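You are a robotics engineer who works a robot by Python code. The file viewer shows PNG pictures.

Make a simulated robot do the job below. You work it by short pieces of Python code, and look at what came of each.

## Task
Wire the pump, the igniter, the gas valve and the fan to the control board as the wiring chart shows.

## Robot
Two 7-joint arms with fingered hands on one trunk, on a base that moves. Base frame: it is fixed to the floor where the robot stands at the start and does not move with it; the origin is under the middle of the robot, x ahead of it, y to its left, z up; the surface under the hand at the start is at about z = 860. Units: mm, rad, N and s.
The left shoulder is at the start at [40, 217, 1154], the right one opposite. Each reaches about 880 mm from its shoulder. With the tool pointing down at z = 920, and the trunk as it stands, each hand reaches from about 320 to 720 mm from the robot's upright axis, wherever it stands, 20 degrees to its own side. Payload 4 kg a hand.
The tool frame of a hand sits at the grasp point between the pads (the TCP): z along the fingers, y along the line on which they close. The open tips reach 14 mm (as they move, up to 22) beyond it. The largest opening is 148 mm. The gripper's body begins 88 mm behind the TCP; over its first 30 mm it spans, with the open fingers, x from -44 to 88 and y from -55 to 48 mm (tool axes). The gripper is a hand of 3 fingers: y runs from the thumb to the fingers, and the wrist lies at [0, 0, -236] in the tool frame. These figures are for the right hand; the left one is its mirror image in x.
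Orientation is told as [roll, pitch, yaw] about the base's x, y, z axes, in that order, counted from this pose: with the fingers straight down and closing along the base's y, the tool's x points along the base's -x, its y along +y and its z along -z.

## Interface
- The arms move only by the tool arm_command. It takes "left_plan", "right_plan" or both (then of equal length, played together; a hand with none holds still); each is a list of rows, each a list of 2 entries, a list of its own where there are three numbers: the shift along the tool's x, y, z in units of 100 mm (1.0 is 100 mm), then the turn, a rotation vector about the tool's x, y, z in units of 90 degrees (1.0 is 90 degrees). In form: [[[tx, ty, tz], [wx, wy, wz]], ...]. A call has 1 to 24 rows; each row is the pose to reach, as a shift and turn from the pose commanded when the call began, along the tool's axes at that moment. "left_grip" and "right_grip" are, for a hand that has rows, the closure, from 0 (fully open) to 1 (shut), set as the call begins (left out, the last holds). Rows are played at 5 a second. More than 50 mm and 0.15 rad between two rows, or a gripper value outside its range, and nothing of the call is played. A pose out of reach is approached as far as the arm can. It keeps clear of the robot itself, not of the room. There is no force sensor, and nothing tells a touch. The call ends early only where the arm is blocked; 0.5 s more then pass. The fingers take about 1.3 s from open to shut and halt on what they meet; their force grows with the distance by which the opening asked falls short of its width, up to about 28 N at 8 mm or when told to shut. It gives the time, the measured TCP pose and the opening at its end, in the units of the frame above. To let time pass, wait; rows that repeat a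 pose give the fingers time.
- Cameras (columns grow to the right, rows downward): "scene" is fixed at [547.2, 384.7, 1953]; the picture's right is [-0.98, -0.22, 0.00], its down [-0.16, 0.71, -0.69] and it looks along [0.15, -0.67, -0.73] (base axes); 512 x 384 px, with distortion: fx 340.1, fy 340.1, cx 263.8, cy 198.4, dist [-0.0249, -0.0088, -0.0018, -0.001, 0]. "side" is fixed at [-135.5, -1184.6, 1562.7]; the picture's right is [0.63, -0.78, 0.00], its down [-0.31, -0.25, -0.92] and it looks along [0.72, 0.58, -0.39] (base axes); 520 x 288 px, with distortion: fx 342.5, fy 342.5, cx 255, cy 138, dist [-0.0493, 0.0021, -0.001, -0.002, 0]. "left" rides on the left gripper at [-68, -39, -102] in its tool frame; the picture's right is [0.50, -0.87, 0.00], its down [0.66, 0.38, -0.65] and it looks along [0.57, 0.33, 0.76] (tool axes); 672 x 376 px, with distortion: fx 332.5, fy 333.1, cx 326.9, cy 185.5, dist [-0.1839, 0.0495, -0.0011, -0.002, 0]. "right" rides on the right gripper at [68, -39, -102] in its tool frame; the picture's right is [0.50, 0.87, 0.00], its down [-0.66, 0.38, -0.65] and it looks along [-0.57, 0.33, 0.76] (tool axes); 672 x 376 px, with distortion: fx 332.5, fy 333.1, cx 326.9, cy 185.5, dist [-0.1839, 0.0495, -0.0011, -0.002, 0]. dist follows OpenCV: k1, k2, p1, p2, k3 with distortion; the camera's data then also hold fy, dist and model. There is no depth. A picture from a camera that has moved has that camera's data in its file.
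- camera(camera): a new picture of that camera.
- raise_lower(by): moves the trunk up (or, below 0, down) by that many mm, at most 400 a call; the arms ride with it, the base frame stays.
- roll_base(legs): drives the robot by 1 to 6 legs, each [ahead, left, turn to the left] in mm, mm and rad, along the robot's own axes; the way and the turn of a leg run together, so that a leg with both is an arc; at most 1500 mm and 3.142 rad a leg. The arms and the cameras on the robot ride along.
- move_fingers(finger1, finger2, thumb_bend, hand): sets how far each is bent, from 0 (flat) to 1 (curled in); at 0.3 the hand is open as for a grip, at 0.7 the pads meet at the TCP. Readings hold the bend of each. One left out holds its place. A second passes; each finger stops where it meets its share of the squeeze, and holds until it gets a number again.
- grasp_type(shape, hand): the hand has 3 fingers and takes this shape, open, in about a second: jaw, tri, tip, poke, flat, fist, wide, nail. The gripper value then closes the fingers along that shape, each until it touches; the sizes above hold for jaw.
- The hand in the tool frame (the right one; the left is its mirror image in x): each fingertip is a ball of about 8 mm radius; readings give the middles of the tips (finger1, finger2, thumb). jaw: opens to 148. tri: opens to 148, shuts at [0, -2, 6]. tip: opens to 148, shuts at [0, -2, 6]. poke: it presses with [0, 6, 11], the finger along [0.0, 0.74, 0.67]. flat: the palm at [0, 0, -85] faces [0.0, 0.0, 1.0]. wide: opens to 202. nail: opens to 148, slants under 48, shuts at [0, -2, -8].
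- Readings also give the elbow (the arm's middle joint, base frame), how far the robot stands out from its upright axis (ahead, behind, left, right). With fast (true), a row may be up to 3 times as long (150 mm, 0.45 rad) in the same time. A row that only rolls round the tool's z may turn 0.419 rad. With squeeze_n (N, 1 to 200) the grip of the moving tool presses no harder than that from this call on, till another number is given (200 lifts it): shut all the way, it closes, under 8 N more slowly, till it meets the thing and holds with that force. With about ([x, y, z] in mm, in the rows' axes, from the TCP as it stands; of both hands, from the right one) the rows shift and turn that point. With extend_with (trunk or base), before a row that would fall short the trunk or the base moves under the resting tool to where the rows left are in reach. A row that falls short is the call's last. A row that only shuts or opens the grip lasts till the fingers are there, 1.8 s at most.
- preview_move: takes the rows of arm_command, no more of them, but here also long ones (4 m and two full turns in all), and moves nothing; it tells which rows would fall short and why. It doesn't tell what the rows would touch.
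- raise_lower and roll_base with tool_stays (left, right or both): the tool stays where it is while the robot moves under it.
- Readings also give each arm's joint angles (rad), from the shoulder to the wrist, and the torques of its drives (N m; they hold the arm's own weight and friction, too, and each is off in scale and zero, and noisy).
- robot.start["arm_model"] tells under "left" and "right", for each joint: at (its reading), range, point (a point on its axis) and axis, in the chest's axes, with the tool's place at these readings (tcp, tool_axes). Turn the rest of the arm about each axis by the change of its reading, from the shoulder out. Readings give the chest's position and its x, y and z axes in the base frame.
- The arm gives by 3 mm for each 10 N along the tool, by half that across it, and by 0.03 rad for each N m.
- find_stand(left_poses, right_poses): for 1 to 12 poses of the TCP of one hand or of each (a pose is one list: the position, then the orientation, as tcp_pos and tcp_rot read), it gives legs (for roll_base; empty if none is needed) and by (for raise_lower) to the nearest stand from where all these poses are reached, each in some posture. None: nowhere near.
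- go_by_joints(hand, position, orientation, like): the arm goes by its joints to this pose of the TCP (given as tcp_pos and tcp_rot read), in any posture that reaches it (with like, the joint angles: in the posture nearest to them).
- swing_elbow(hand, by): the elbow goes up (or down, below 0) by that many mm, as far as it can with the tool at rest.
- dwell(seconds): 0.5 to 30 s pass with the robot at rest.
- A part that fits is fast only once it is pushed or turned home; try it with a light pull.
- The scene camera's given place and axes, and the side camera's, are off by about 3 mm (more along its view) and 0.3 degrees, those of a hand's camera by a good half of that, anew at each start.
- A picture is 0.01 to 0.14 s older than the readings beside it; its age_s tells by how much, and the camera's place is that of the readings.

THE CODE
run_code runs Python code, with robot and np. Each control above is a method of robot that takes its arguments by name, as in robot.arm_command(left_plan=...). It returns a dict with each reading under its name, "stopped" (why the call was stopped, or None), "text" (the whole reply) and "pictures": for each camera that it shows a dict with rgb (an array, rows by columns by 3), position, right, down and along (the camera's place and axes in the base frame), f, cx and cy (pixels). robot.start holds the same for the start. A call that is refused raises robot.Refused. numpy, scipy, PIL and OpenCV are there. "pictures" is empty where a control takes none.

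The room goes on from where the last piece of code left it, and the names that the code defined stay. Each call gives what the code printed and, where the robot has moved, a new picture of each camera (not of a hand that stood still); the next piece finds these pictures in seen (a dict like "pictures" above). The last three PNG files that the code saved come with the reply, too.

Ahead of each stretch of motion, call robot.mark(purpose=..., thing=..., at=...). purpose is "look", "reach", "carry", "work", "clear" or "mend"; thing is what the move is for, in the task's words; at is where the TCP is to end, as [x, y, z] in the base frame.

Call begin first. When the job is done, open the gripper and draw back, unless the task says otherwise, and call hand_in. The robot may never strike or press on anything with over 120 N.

Request:
begin()

```text
The code runs in /workdir/runs/start0.
time_s: 0.0
left_tcp_pos: [309.9, -50.3, 1306.6]
left_tcp_rot: [0.001, 0.001, -0.001]
left_opening: 148.1
left_shape: jaw
left_bend: [0.3, 0.3, 0.3]
left_fingertips: [[-70.9, 41.0, 5.6], [70.7, 41.2, 5.5], [-0.2, -82.5, 5.8]]
left_joint angles: [2.534, 0.065, -1.555, 1.356, -1.452, 2.272, -0.972]
left_joint torques: [12.15, 4.33, 3.21, -3.66, -0.13, -0.1, 0.11]
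left_elbow: [248.3, 211.8, 1452.2]
right_tcp_pos: [334.1, -355.2, 1332.0]
right_tcp_rot: [0.001, -0.001, -0.001]
right_opening: 148.0
right_shape: jaw
right_bend: [0.3, 0.3, 0.3]
right_fingertips: [[70.4, 40.5, 5.8], [-71.0, 41.0, 6.2], [-0.3, -82.0, 5.6]]
right_joint angles: [-0.038, 2.538, 0.443, 1.445, -1.508, 2.409, 0.955]
right_joint torques: [7.22, 9.28, 3.13, -5.81, -0.15, -0.07, 0.04]
right_elbow: [81.3, -413.9, 1459.3]
trunk travel left (down, up): [-325.0, 181.0]
robot x, y, heading: [0.1, 1.6, 0.008]
stands out: [416.0, 276.0, 279.0, 492.0]
chest position: [3.1, -1.5, 1154.7]
chest axes: [[1.0, 0.0, -0.003], [0.0, 1.0, 0.0016], [0.003, -0.0016, 1.0]]
at 0 s; pictures: scene, right, left, side
```

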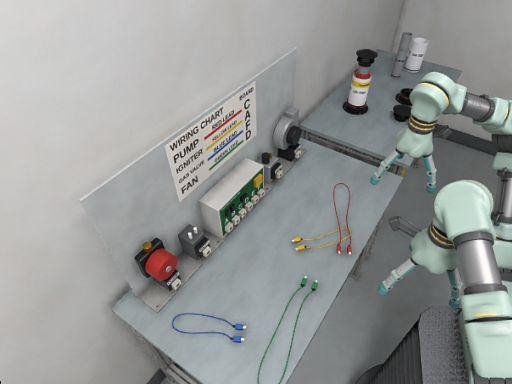

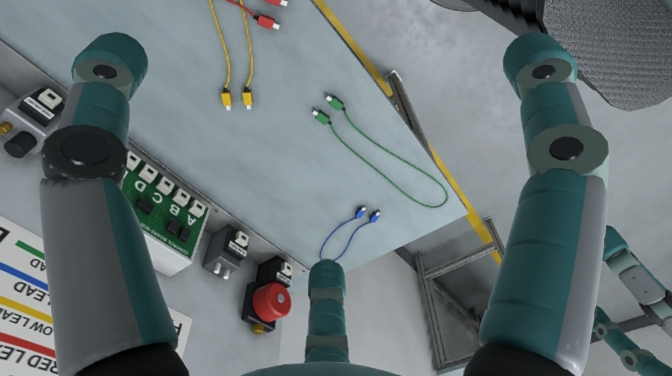

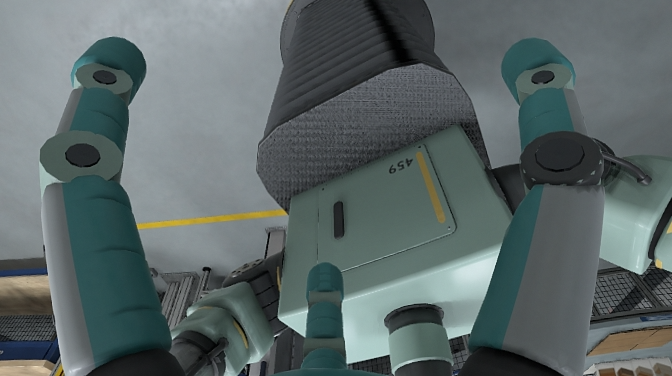

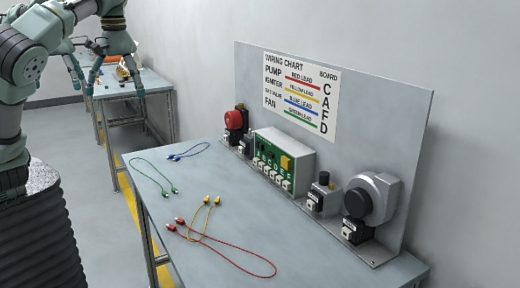

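```python
import numpy as np, cv2, json
from PIL import Image
S=robot.start
print(S.keys())
for k,v in S['pictures'].items():
    print(k,{a:(b if a!='rgb' else b.shape) for a,b in v.items()})
print(S['arm_model'])
def crop(p,box,s,name,grid=0):
    x0,y0,x1,y1=box
    im=cv2.resize(p['rgb'][y0:y1,x0:x1],None,fx=s,fy=s,interpolation=cv2.INTER_CUBIC)
    Image.fromarray(im).save(name)
P=S['pictures']
crop(P['scene'],(110,70,380,384),4,'a.png')
crop(P['side'],(110,30,440,288),4,'b.png')
crop(P['right'],(0,0,480,376),3,'c.png')
```

```text
dict_keys(['stopped', 'text', 'time_s', 'left_tcp_pos', 'left_tcp_rot', 'left_opening', 'left_shape', 'left_bend', 'left_fingertips', 'left_joint angles', 'left_joint torques', 'left_elbow', 'right_tcp_pos', 'right_tcp_rot', 'right_opening', 'right_shape', 'right_bend', 'right_fingertips', 'right_joint angles', 'right_joint torques', 'right_elbow', 'trunk travel left (down, up)', 'robot x, y, heading', 'stands out', 'chest position', 'chest axes', 'pictures', 'arm_model'])
scene {'position': array([ 547.2,  384.7, 1953. ]), 'right': array([-0.9754, -0.2203,  0.    ]), 'down': array([-0.1598,  0.7077, -0.6882]), 'along': array([ 0.1516, -0.6713, -0.7255]), 'f': 340.1, 'cx': 263.8, 'cy': 198.4, 'fy': 340.1, 'dist': array([-0.0249, -0.0088, -0.0018, -0.001 ,  0.    ]), 'model': 'radial', 'age_s': 0.026, 'rgb': (384, 512, 3)}
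right {'position': array([ 264.4, -395.4, 1435.4]), 'right': array([-4.983e-01,  8.670e-01, -6.000e-04]), 'down': array([0.6548, 0.3768, 0.6552]), 'along': array([ 0.5683,  0.3262, -0.7555]), 'f': 332.5, 'cx': 326.9, 'cy': 185.5, 'fy': 333.1, 'dist': array([-0.1839,  0.0495, -0.0011, -0.002 ,  0.    ]), 'model': 'radial', 'age_s': 0.031, 'rgb': (376, 672, 3)}
left {'position': array([ 378.8,  -90. , 1409.2]), 'right': array([-5.001e-01, -8.660e-01, -8.000e-04]), 'down': array([-0.6542,  0.3773,  0.6554]), 'along': array([-0.5673,  0.3282, -0.7552]), 'f': 332.5, 'cx': 326.9, 'cy': 185.5, 'fy': 333.1, 'dist': array([-0.1839,  0.0495, -0.0011, -0.002 ,  0.    ]), 'model': 'radial', 'age_s': 0.031, 'rgb': (376, 672, 3)}
side {'position': array([ -135.5, -1184.6,  1562.7]), 'right': array([ 0.6268, -0.7792,  0.    ]), 'down': array([-0.3054, -0.2457, -0.92  ]), 'along': array([ 0.7168,  0.5767, -0.392 ]), 'f': 342.5, 'cx': 255.0, 'cy': 138.0, 'fy': 342.5, 'dist': array([-0.0493,  0.0021, -0.001 , -0.002 ,  0.    ]), 'model': 'radial', 'age_s': 0.054, 'rgb': (288, 520, 3)}
{'left': {'at': [2.53369, 0.06493, -1.55509, 1.35664, -1.45176, 2.27277, -0.97285], 'range': [[-1.15192, 2.96706], [-0.40143, 2.56563], [-2.56563, 2.56563], [0.03491, 2.51327], [-2.86234, 2.86234], [-2.86234, 2.86234], [-3.00197, 3.00197]], 'point': [[36.6, 148.2, 0.7], [36.6, 218.4, 0.6], [98.8, 225.6, 90.5], [244.6, 212.6, 302.3], [273.9, 135.5, 347.0], [301.1, -46.0, 391.7], [301.4, -46.1, 336.7]], 'axis': [[0.0, -1.0, 0.0016], [-0.8225, 0.0009, 0.5687], [-0.5675, -0.0662, -0.8207], [0.823, -0.0165, -0.5678], [-0.1441, 0.9608, -0.2368], [0.485, 0.7168, 0.501], [-0.0049, 0.0021, 1.0]], 'slides': [False, False, False, False, False, False, False], 'tcp': [302.3, -46.5, 156.1], 'tool_axes': [[-1.0, -0.0001, -0.0049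], [-0.0001, 1.0, -0.0021], [0.0049, -0.0021, -1.0]]}, 'right': {'at': [-0.03822, 2.53788, 0.44384, 1.44513, -1.50727, 2.40803, 0.9547], 'range': [[-1.15192, 2.96706], [-0.40143, 2.56563], [-2.56563, 2.56563], [0.03491, 2.51327], [-2.86234, 2.86234], [-2.86234, 2.86234], [-3.00197, 3.00197]], 'point': [[36.6, -144.6, 1.2], [36.6, -214.7, 1.3], [39.8, -276.8, 91.5], [74.6, -411.0, 308.4], [152.7, -404.3, 360.0], [324.1, -351.4, 419.1], [324.5, -351.5, 364.1]], 'axis': [[0.0, -1.0, 0.0016], [-0.9994, 0.0001, 0.0352], [0.029, -0.5664, 0.8236], [-0.4111, 0.7443, 0.5263], [0.9076, 0.28, 0.3129], [0.5052, 0.705, -0.4978], [0.0072, -0.0018, -1.0]], 'slides': [False, False, False, False, False, False, False], 'tcp': [325.8, -351.8, 183.4], 'tool_axes': [[-1.0, 0.0017, -0.0072], [0.0017, 1.0, -0.0018], [0.0072, -0.0018, -1.0]]}}
at 0 s; pictures: a.png, b.png, c.png
```

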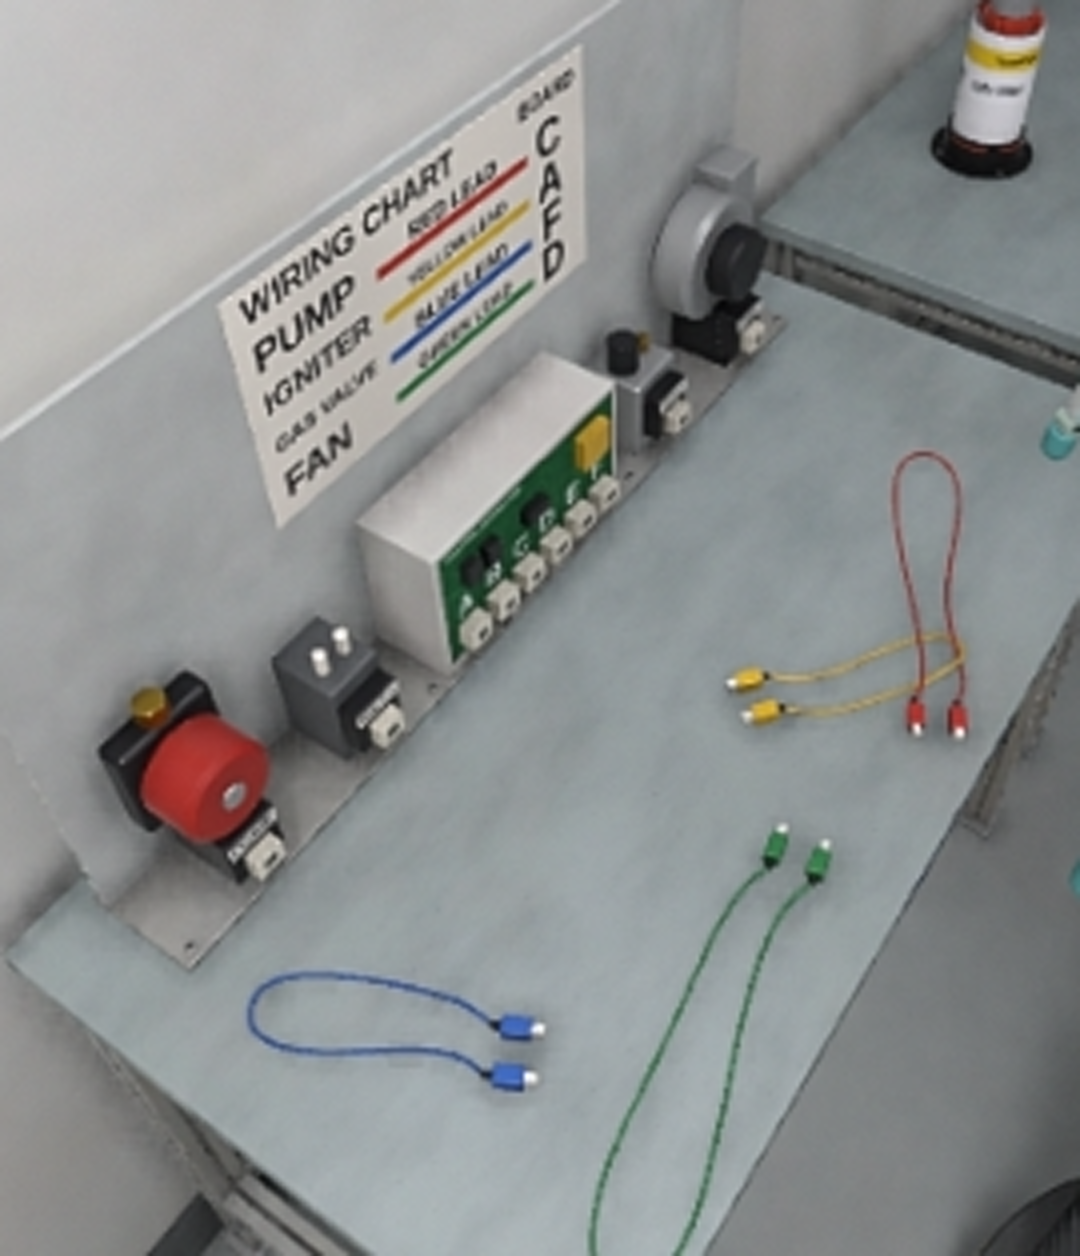

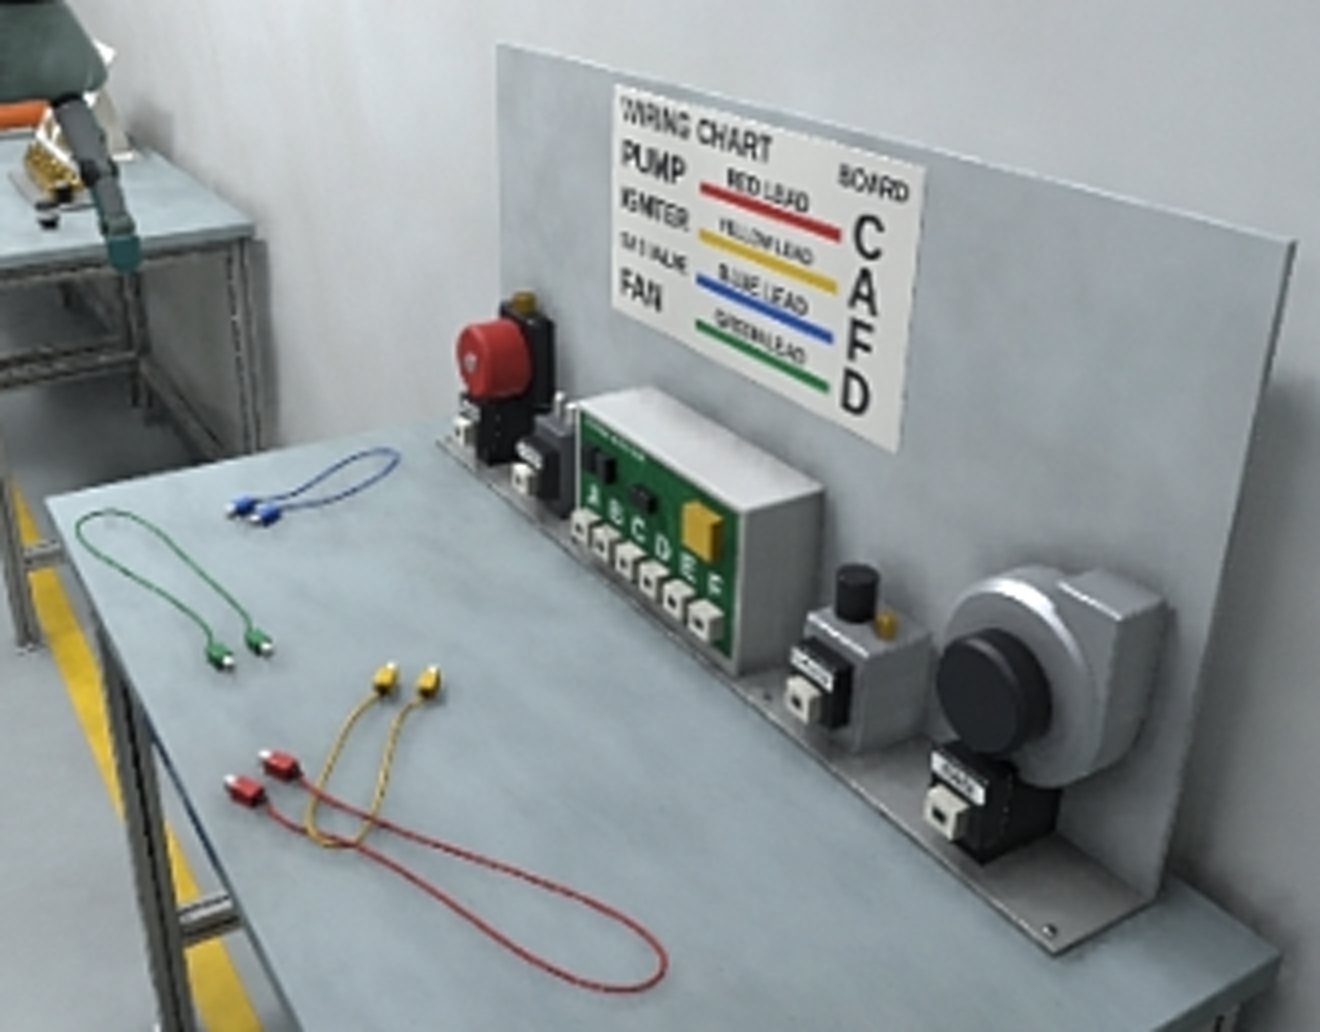

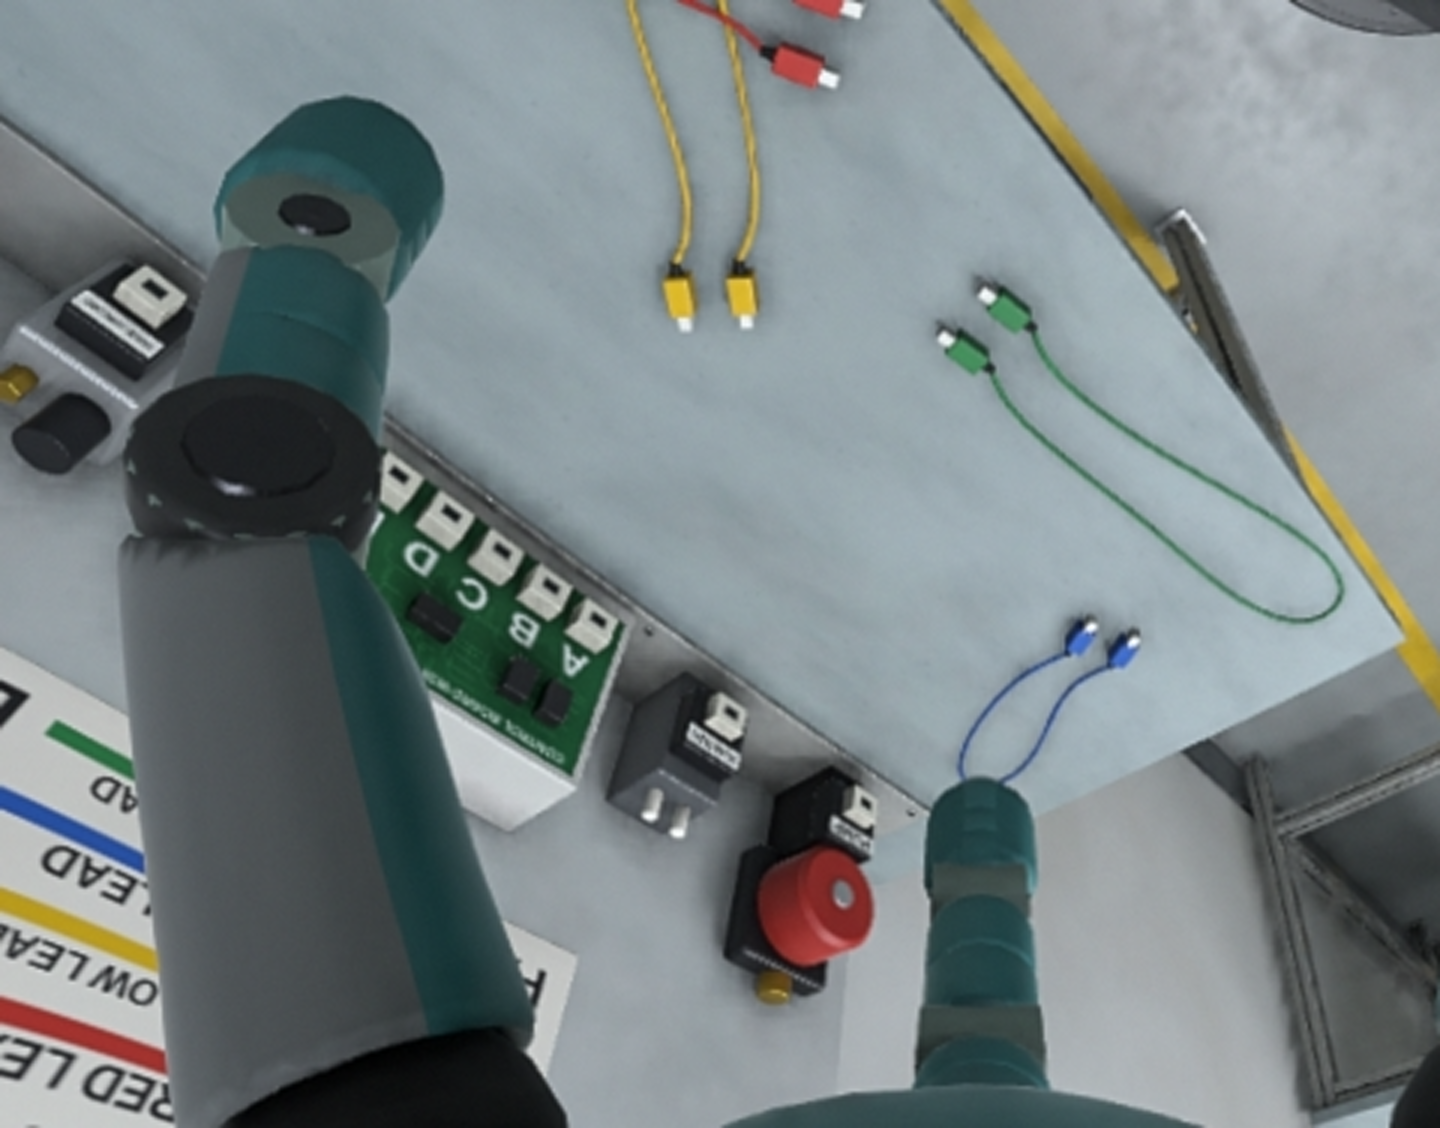

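```python
def avg(cam,n=6):
    ps=[robot.camera(camera=cam)['pictures'][cam] for i in range(n)]
    p=dict(ps[-1]); p['rgb']=np.mean([q['rgb'].astype(float) for q in ps],0).round().astype(np.uint8)
    return p
P0={c:avg(c) for c in ['scene','side','right']}
def KD(p): return np.array([[p['f'],0,p['cx']],[0,p['fy'],p['cy']],[0,0,1.]]),np.array(p['dist'],float)
def Rc(p):
    R=np.array([p['right'],p['down'],p['along']],float)
    u,s,vt=np.linalg.svd(R); return u@vt
def ray(p,uv):
    K,D=KD(p)
    n=cv2.undistortPointsIter(np.array([[uv]],float),K,D,None,None,(3,50,1e-9))[0,0]
    d=Rc(p).T@np.array([n[0],n[1],1]); return np.array(p['position'],float),d/np.linalg.norm(d)
def proj(p,X):
    K,D=KD(p); X=np.atleast_2d(np.array(X,float))
    Y=(X-p['position'])@Rc(p).T
    return cv2.projectPoints(Y,np.zeros(3),np.zeros(3),K,D)[0][:,0]
def onz(p,uv,z):
    o,d=ray(p,uv); return o+d*(z-o[2])/d[2]
def tri(obs):
    A=np.zeros((3,3));b=np.zeros(3)
    for p,uv in obs:
        o,d=ray(p,uv);M=np.eye(3)-np.outer(d,d);A+=M;b+=M@o
    X=np.linalg.solve(A,b)
    return X,[np.round(proj(p,X)[0]-uv,1) for p,uv in obs]
def zoom(p,box,s,name=None,step=10,pts=None):
    x0,y0,x1,y1=box
    im=cv2.resize(p['rgb'][y0:y1,x0:x1],None,fx=s,fy=s,interpolation=cv2.INTER_CUBIC).copy()
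    for x in range((x0//step+1)*step,x1,step):
        X=int((x-x0+.5)*s); cv2.line(im,(X,0),(X,8),(255,0,255),1); cv2.putText(im,str(x),(X-12,20),0,0.38,(255,0,255),1)
    for y in range((y0//step+1)*step,y1,step):
        Y=int((y-y0+.5)*s); cv2.line(im,(0,Y),(8,Y),(255,0,255),1); cv2.putText(im,str(y),(10,Y+4),0,0.38,(255,0,255),1)
    if pts is not None:
        for u in pts:
            cv2.circle(im,(int((u[0]-x0+.5)*s),int((u[1]-y0+.5)*s)),2,(255,0,255),-1)
    if name: Image.fromarray(im).save(name)
    return im
np.set_printoptions(precision=2,suppress=True,linewidth=160)
zoom(P0['scene'],(160,140,310,300),8,'a.png')
zoom(P0['side'],(215,125,365,250),8,'b.png')
zoom(P0['right'],(20,80,310,300),5,'c.png')
```

```text
at 0 s; pictures: a.png, b.png, c.png
```

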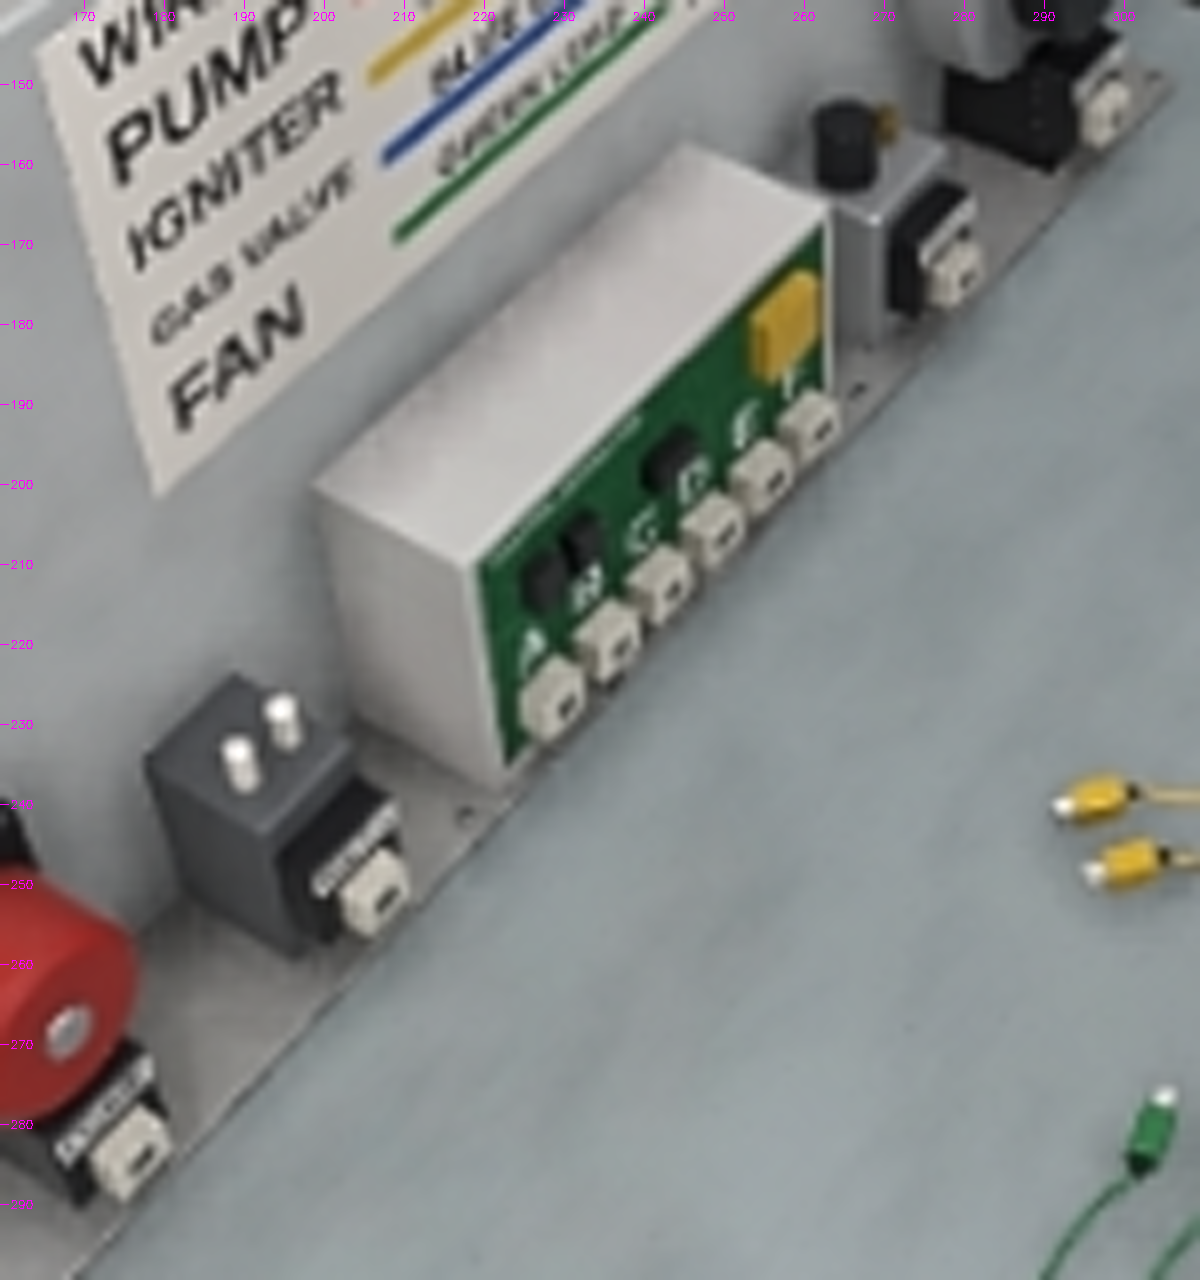

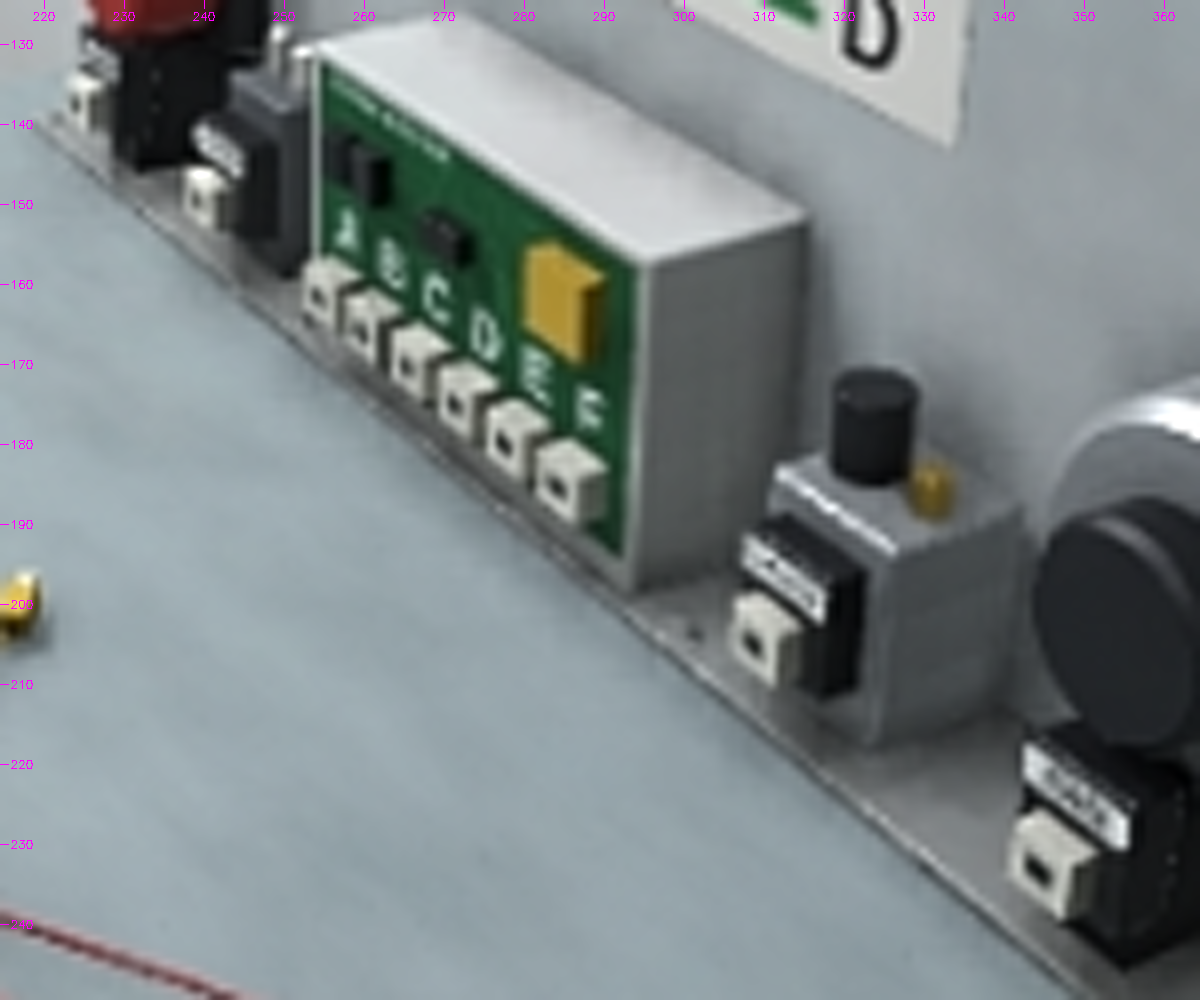

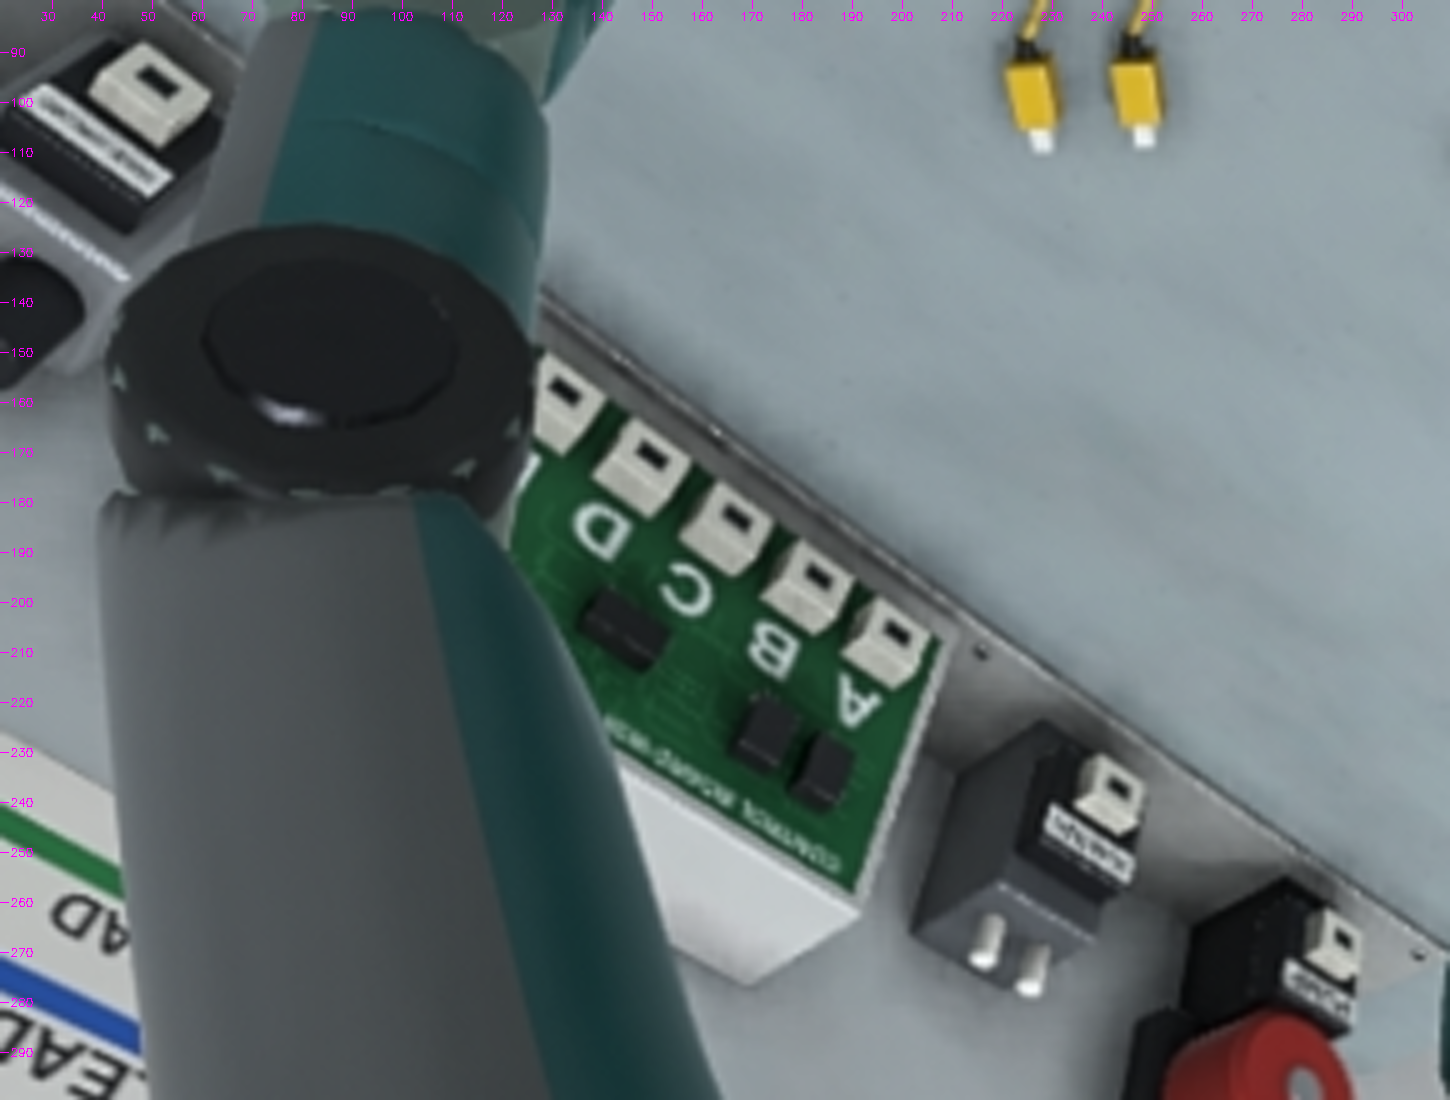

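```python
def z2(box,s,u): return (box[0]+u[0]/s-.5,box[1]+u[1]/s-.5)
sc=lambda *u:(P0['scene'],z2((160,140),8,u))
sd=lambda *u:(P0['side'],z2((215,125),8,u))
rt=lambda *u:(P0['right'],z2((20,80),5,u))
O={'pump':[sc(141,1159),sd(77,102),rt(1343,940)],
'ign':[sc(388,899),sd(197,198),rt(1118,793)],
'A':[sc(566,707),sd(318,296),rt(897,634)],
'B':[sc(621,646),sd(360,326),rt(820,578)],
'C':[sc(675,589),sd(406,363),rt(738,517)],
'D':[sc(727,535),sd(455,400),rt(652,456)],
'E':[sc(776,482),sd(505,441),rt(565,393)],
'F':[sc(823,430),sd(557,484)],
'gas':[sc(965,277),sd(751,642),rt(158,84)],
'fan':[sc(1116,116),sd(1037,869)]}
SK={}
for k,o in O.items():
    X,r=tri(o);SK[k]=X;print(k,X,r)
zoom(P0['scene'],(280,170,380,300),9,'a.png')
zoom(P0['side'],(120,135,290,285),7,'b.png')
zoom(P0['right'],(190,0,460,260),5,'c.png')
```

```text
pump [ 959.49 -115.1   917.07] [array([0.6, 0.4]), array([0.5, 0.1]), array([0.3, 0.7])]
ign [ 900.52 -263.4   919.14] [array([0.4, 0.3]), array([ 0.5, -0.2]), array([0.4, 0.2])]
A [ 852.76 -389.    917.14] [array([0.6, 0.6]), array([ 0.6, -0.2]), array([0.2, 0.6])]
B [ 836.06 -429.48  919.23] [array([0.7, 0.7]), array([ 0.6, -0.1]), array([-0.2,  1. ])]
C [ 819.66 -470.98  919.11] [array([0.7, 0.8]), array([ 0.6, -0.1]), array([-0.5,  1. ])]
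D [ 803.68 -512.14  919.64] [array([0.6, 0.7]), array([ 0.5, -0.1]), array([-0.5,  0.8])]
E [ 787.9  -552.94  919.79] [array([0.5, 0.8]), array([ 0.5, -0.4]), array([-0.6,  0.5])]
F [ 772.11 -594.42  920.83] [array([0.6, 0.8]), array([ 0.9, -0.7])]
gas [ 720.23 -727.82  919.47] [array([0.7, 1.1]), array([ 1.1, -0.9]), array([-0.6,  0.4])]
fan [ 659.07 -886.05  920.48] [array([0.7, 1. ]), array([ 1.5, -1.3])]
at 0 s; pictures: a.png, b.png, c.png
```

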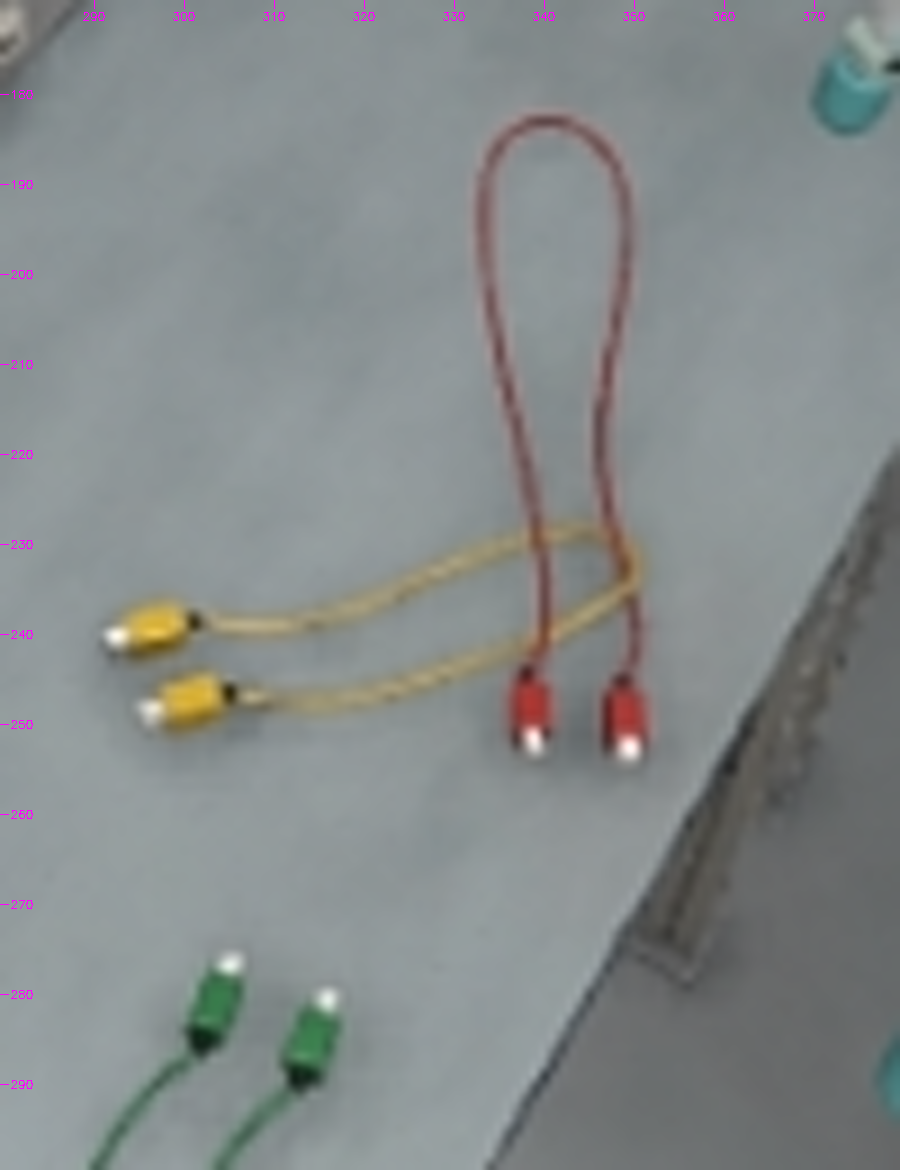

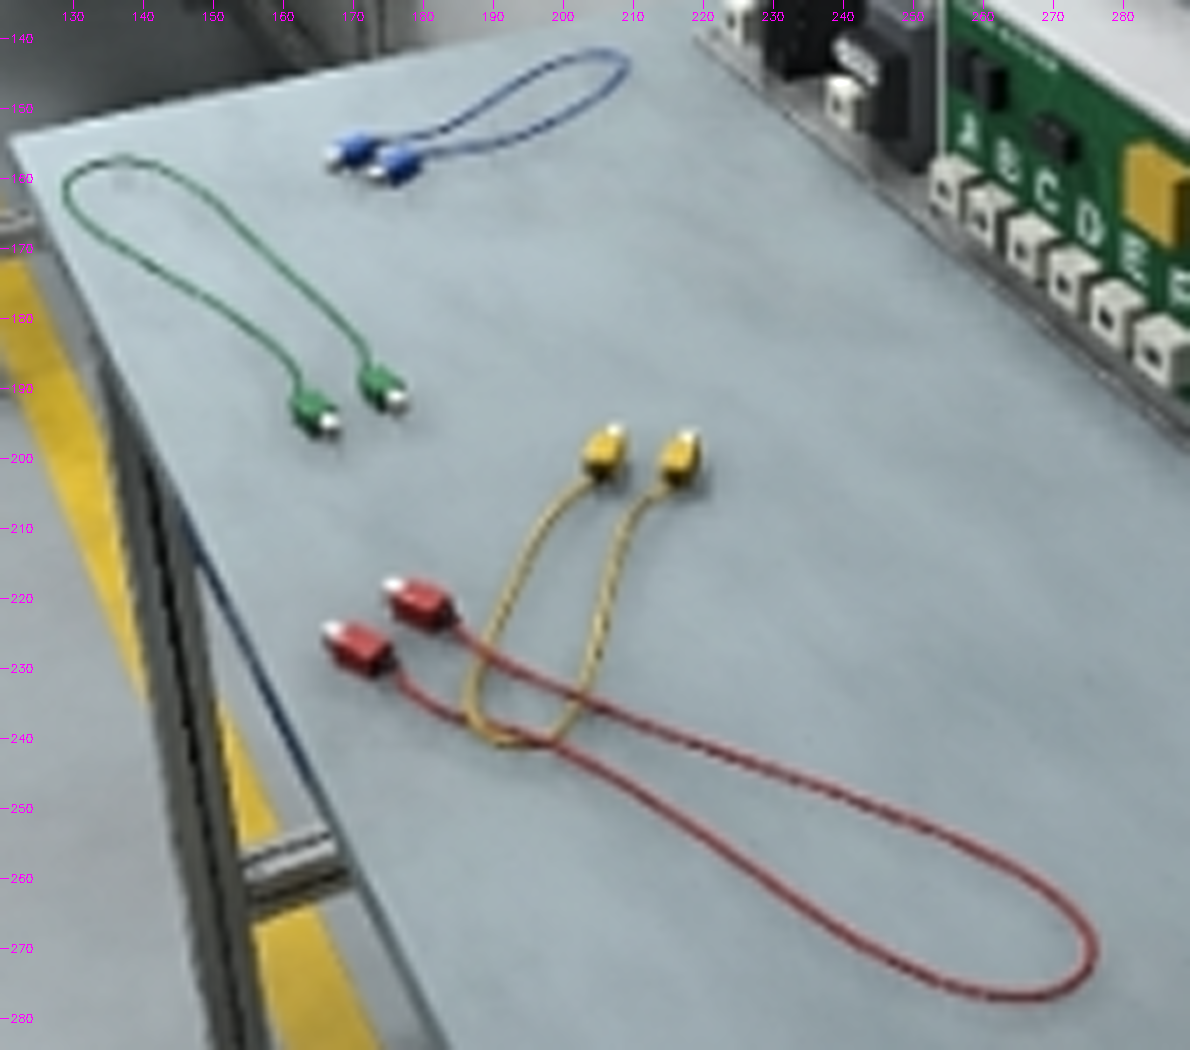

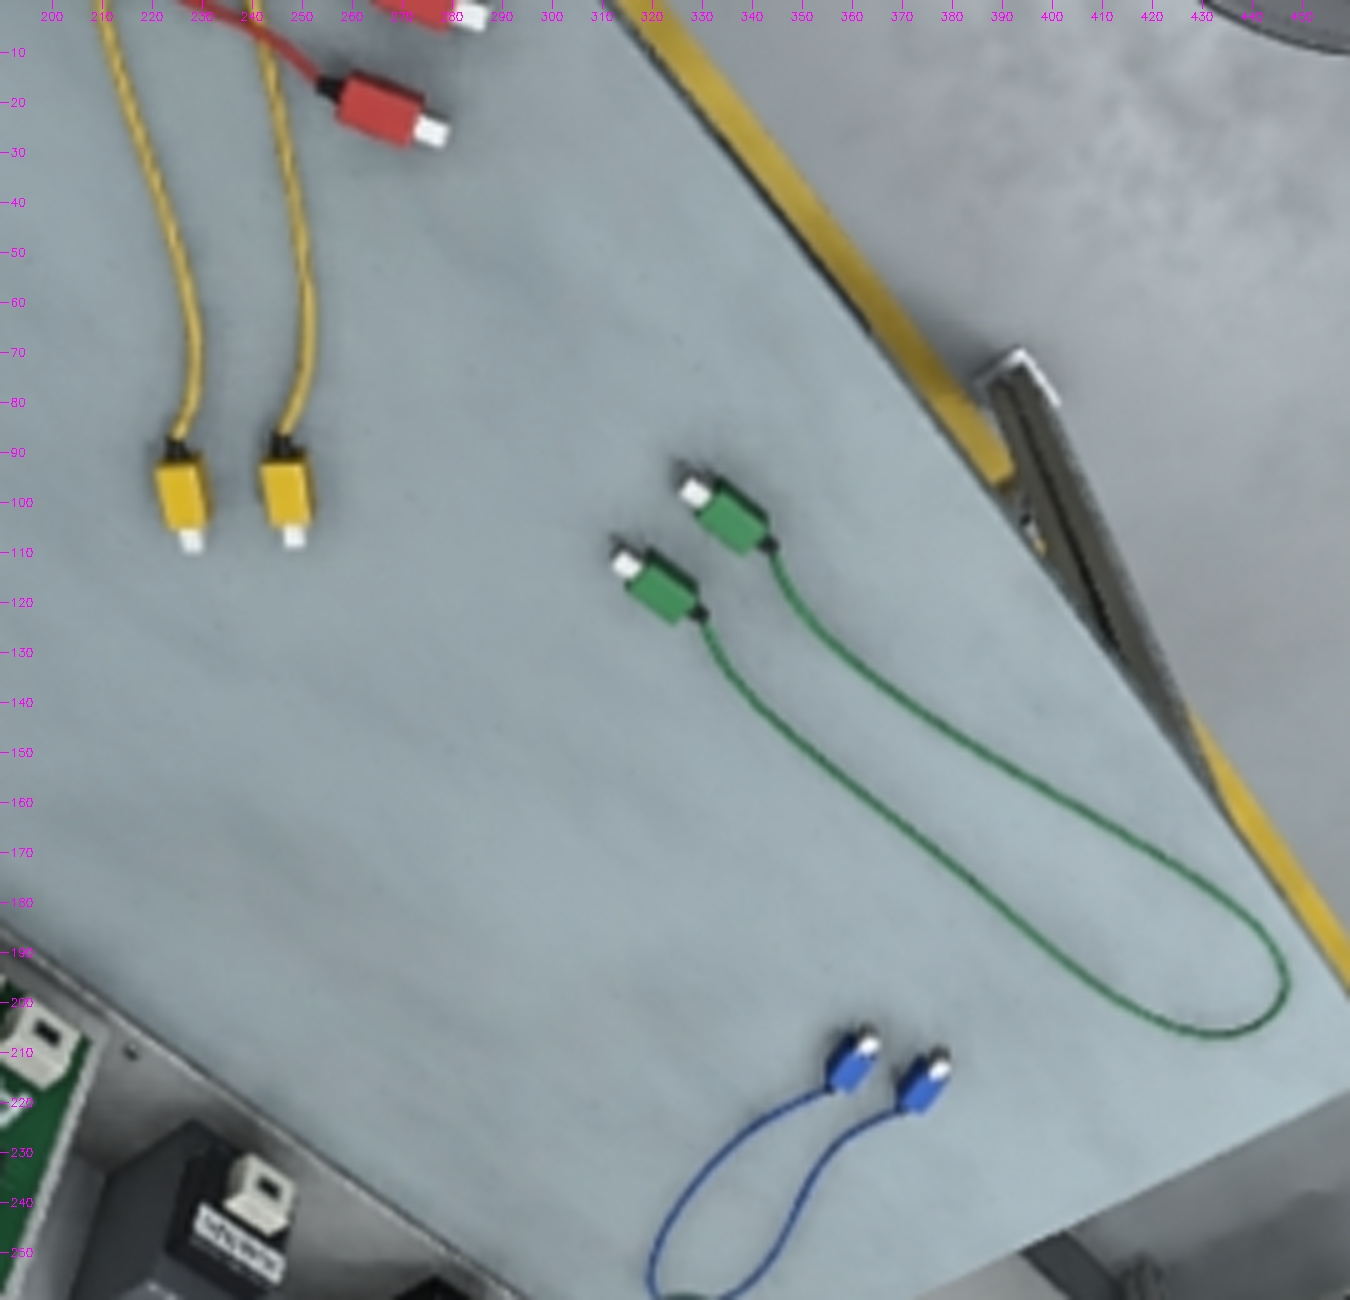

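```python
sc=lambda *u:(P0['scene'],z2((280,170),9,u))
sd=lambda *u:(P0['side'],z2((120,135),7,u))
rt=lambda *u:(P0['right'],z2((190,0),5,u))
O2={'y1tip':[sc(116,636),sd(688,437),rt(191,541)],'y1tail':[sc(194,622),sd(676,478),rt(177,446)],
'y2tip':[sc(151,711),sd(615,431),rt(294,536)],'y2tail':[sc(229,693),sd(600,474),rt(282,441)],
'r1tip':[sc(533,740),sd(394,584),rt(431,132)],'r1tail':[sc(527,674),sd(448,617),rt(328,88)],
'r2tip':[sc(630,747),sd(332,629),rt(472,15)],'r2tail':[sc(623,682),sd(388,664)],
'g1tip':[sc(230,963),sd(397,398),rt(626,564)],'g1tail':[sc(202,1044),rt(699,613)],
'g2tip':[sc(327,999),sd(329,421),rt(694,491)],'g2tail':[sc(301,1079),rt(768,544)],
'b1tip':[(P0['scene'],(110+539/4-.5,70+1029/4-.5)),sd(377,172),rt(869,1045)],
'b2tip':[(P0['scene'],(110+531/4-.5,70+1078/4-.5)),sd(335,159),rt(939,1069)],
'b1tail':[(P0['scene'],(110+496/4-.5,70+1026/4-.5)),rt(831,1088)],
'b2tail':[(P0['scene'],(110+488/4-.5,70+1075/4-.5)),rt(902,1108)],
'cross1':[sc(543,641),sd(484,650),rt(259,30)],
}
PL={}
for k,o in O2.items():
    X,r=tri(o);PL[k]=X;print(k,X,r)
zoom(P0['right'],(205,0,355,135),9,'c.png')
zoom(P0['side'],(150,180,230,245),14,'b.png')
```

```text
y1tip [ 610.47 -413.48  876.72] [array([0.6, 0.7]), array([ 0.7, -0.4]), array([-0.3,  0.2])]
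y1tail [ 579.57 -432.09  873.24] [array([0.4, 0.4]), array([0.1, 0.1]), array([-0.8,  0.9])]
y2tip [ 590.09 -379.18  875.97] [array([0.5, 0.5]), array([ 0.5, -0.2]), array([-0.2,  0.3])]
y2tail [ 559.19 -398.27  872.46] [array([0.5, 0.5]), array([ 0.2, -0. ]), array([-0.7,  0.7])]
r1tip [ 429.5  -397.18  878.68] [array([0.7, 0.6]), array([ 0.7, -0.4]), array([-0.6,  0.3])]
r1tail [ 433.28 -432.8   875.17] [array([0.9, 0.8]), array([ 1.1, -0.6]), array([-0.5,  0.2])]
r2tip [ 389.46 -402.08  878.91] [array([0.7, 0.7]), array([ 0.8, -0.5]), array([-0.6, -0.1])]
r2tail [ 393.13 -438.66  875.  ] [array([0.8, 0.6]), array([ 1.1, -0.5])]
g1tip [ 539.45 -264.94  876.12] [array([0.7, 0.7]), array([ 0.6, -0.3]), array([-0.4,  0.3])]
g1tail [ 546.62 -229.77  872.67] [array([0.4, 0.3]), array([-0.7,  0.5])]
g2tip [ 500.08 -257.39  877.25] [array([0.7, 0.4]), array([ 0.6, -0.1]), array([-0.1,  0.5])]
g2tail [ 506.97 -222.57  874.01] [array([0.3, 0.3]), array([-0.6,  0.4])]
b1tip [706.14 -40.77 874.96] [array([0.5, 0.3]), array([0.5, 0. ]), array([0.3, 0.4])]
b2tip [702.83  -1.65 873.82] [array([0.3, 0.2]), array([ 0.4, -0.1]), array([0.3, 0. ])]
b1tail [743.64 -38.27 869.58] [array([-0., -0.]), array([ 0.1, -0. ])]
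b2tail [738.84   1.24 868.78] [array([-0., -0.]), array([ 0.1, -0. ])]
cross1 [ 428.85 -459.25  869.49] [array([0.5, 0.2]), array([0.5, 0. ]), array([0.1, 0.8])]
at 0 s; pictures: c.png, b.png
```

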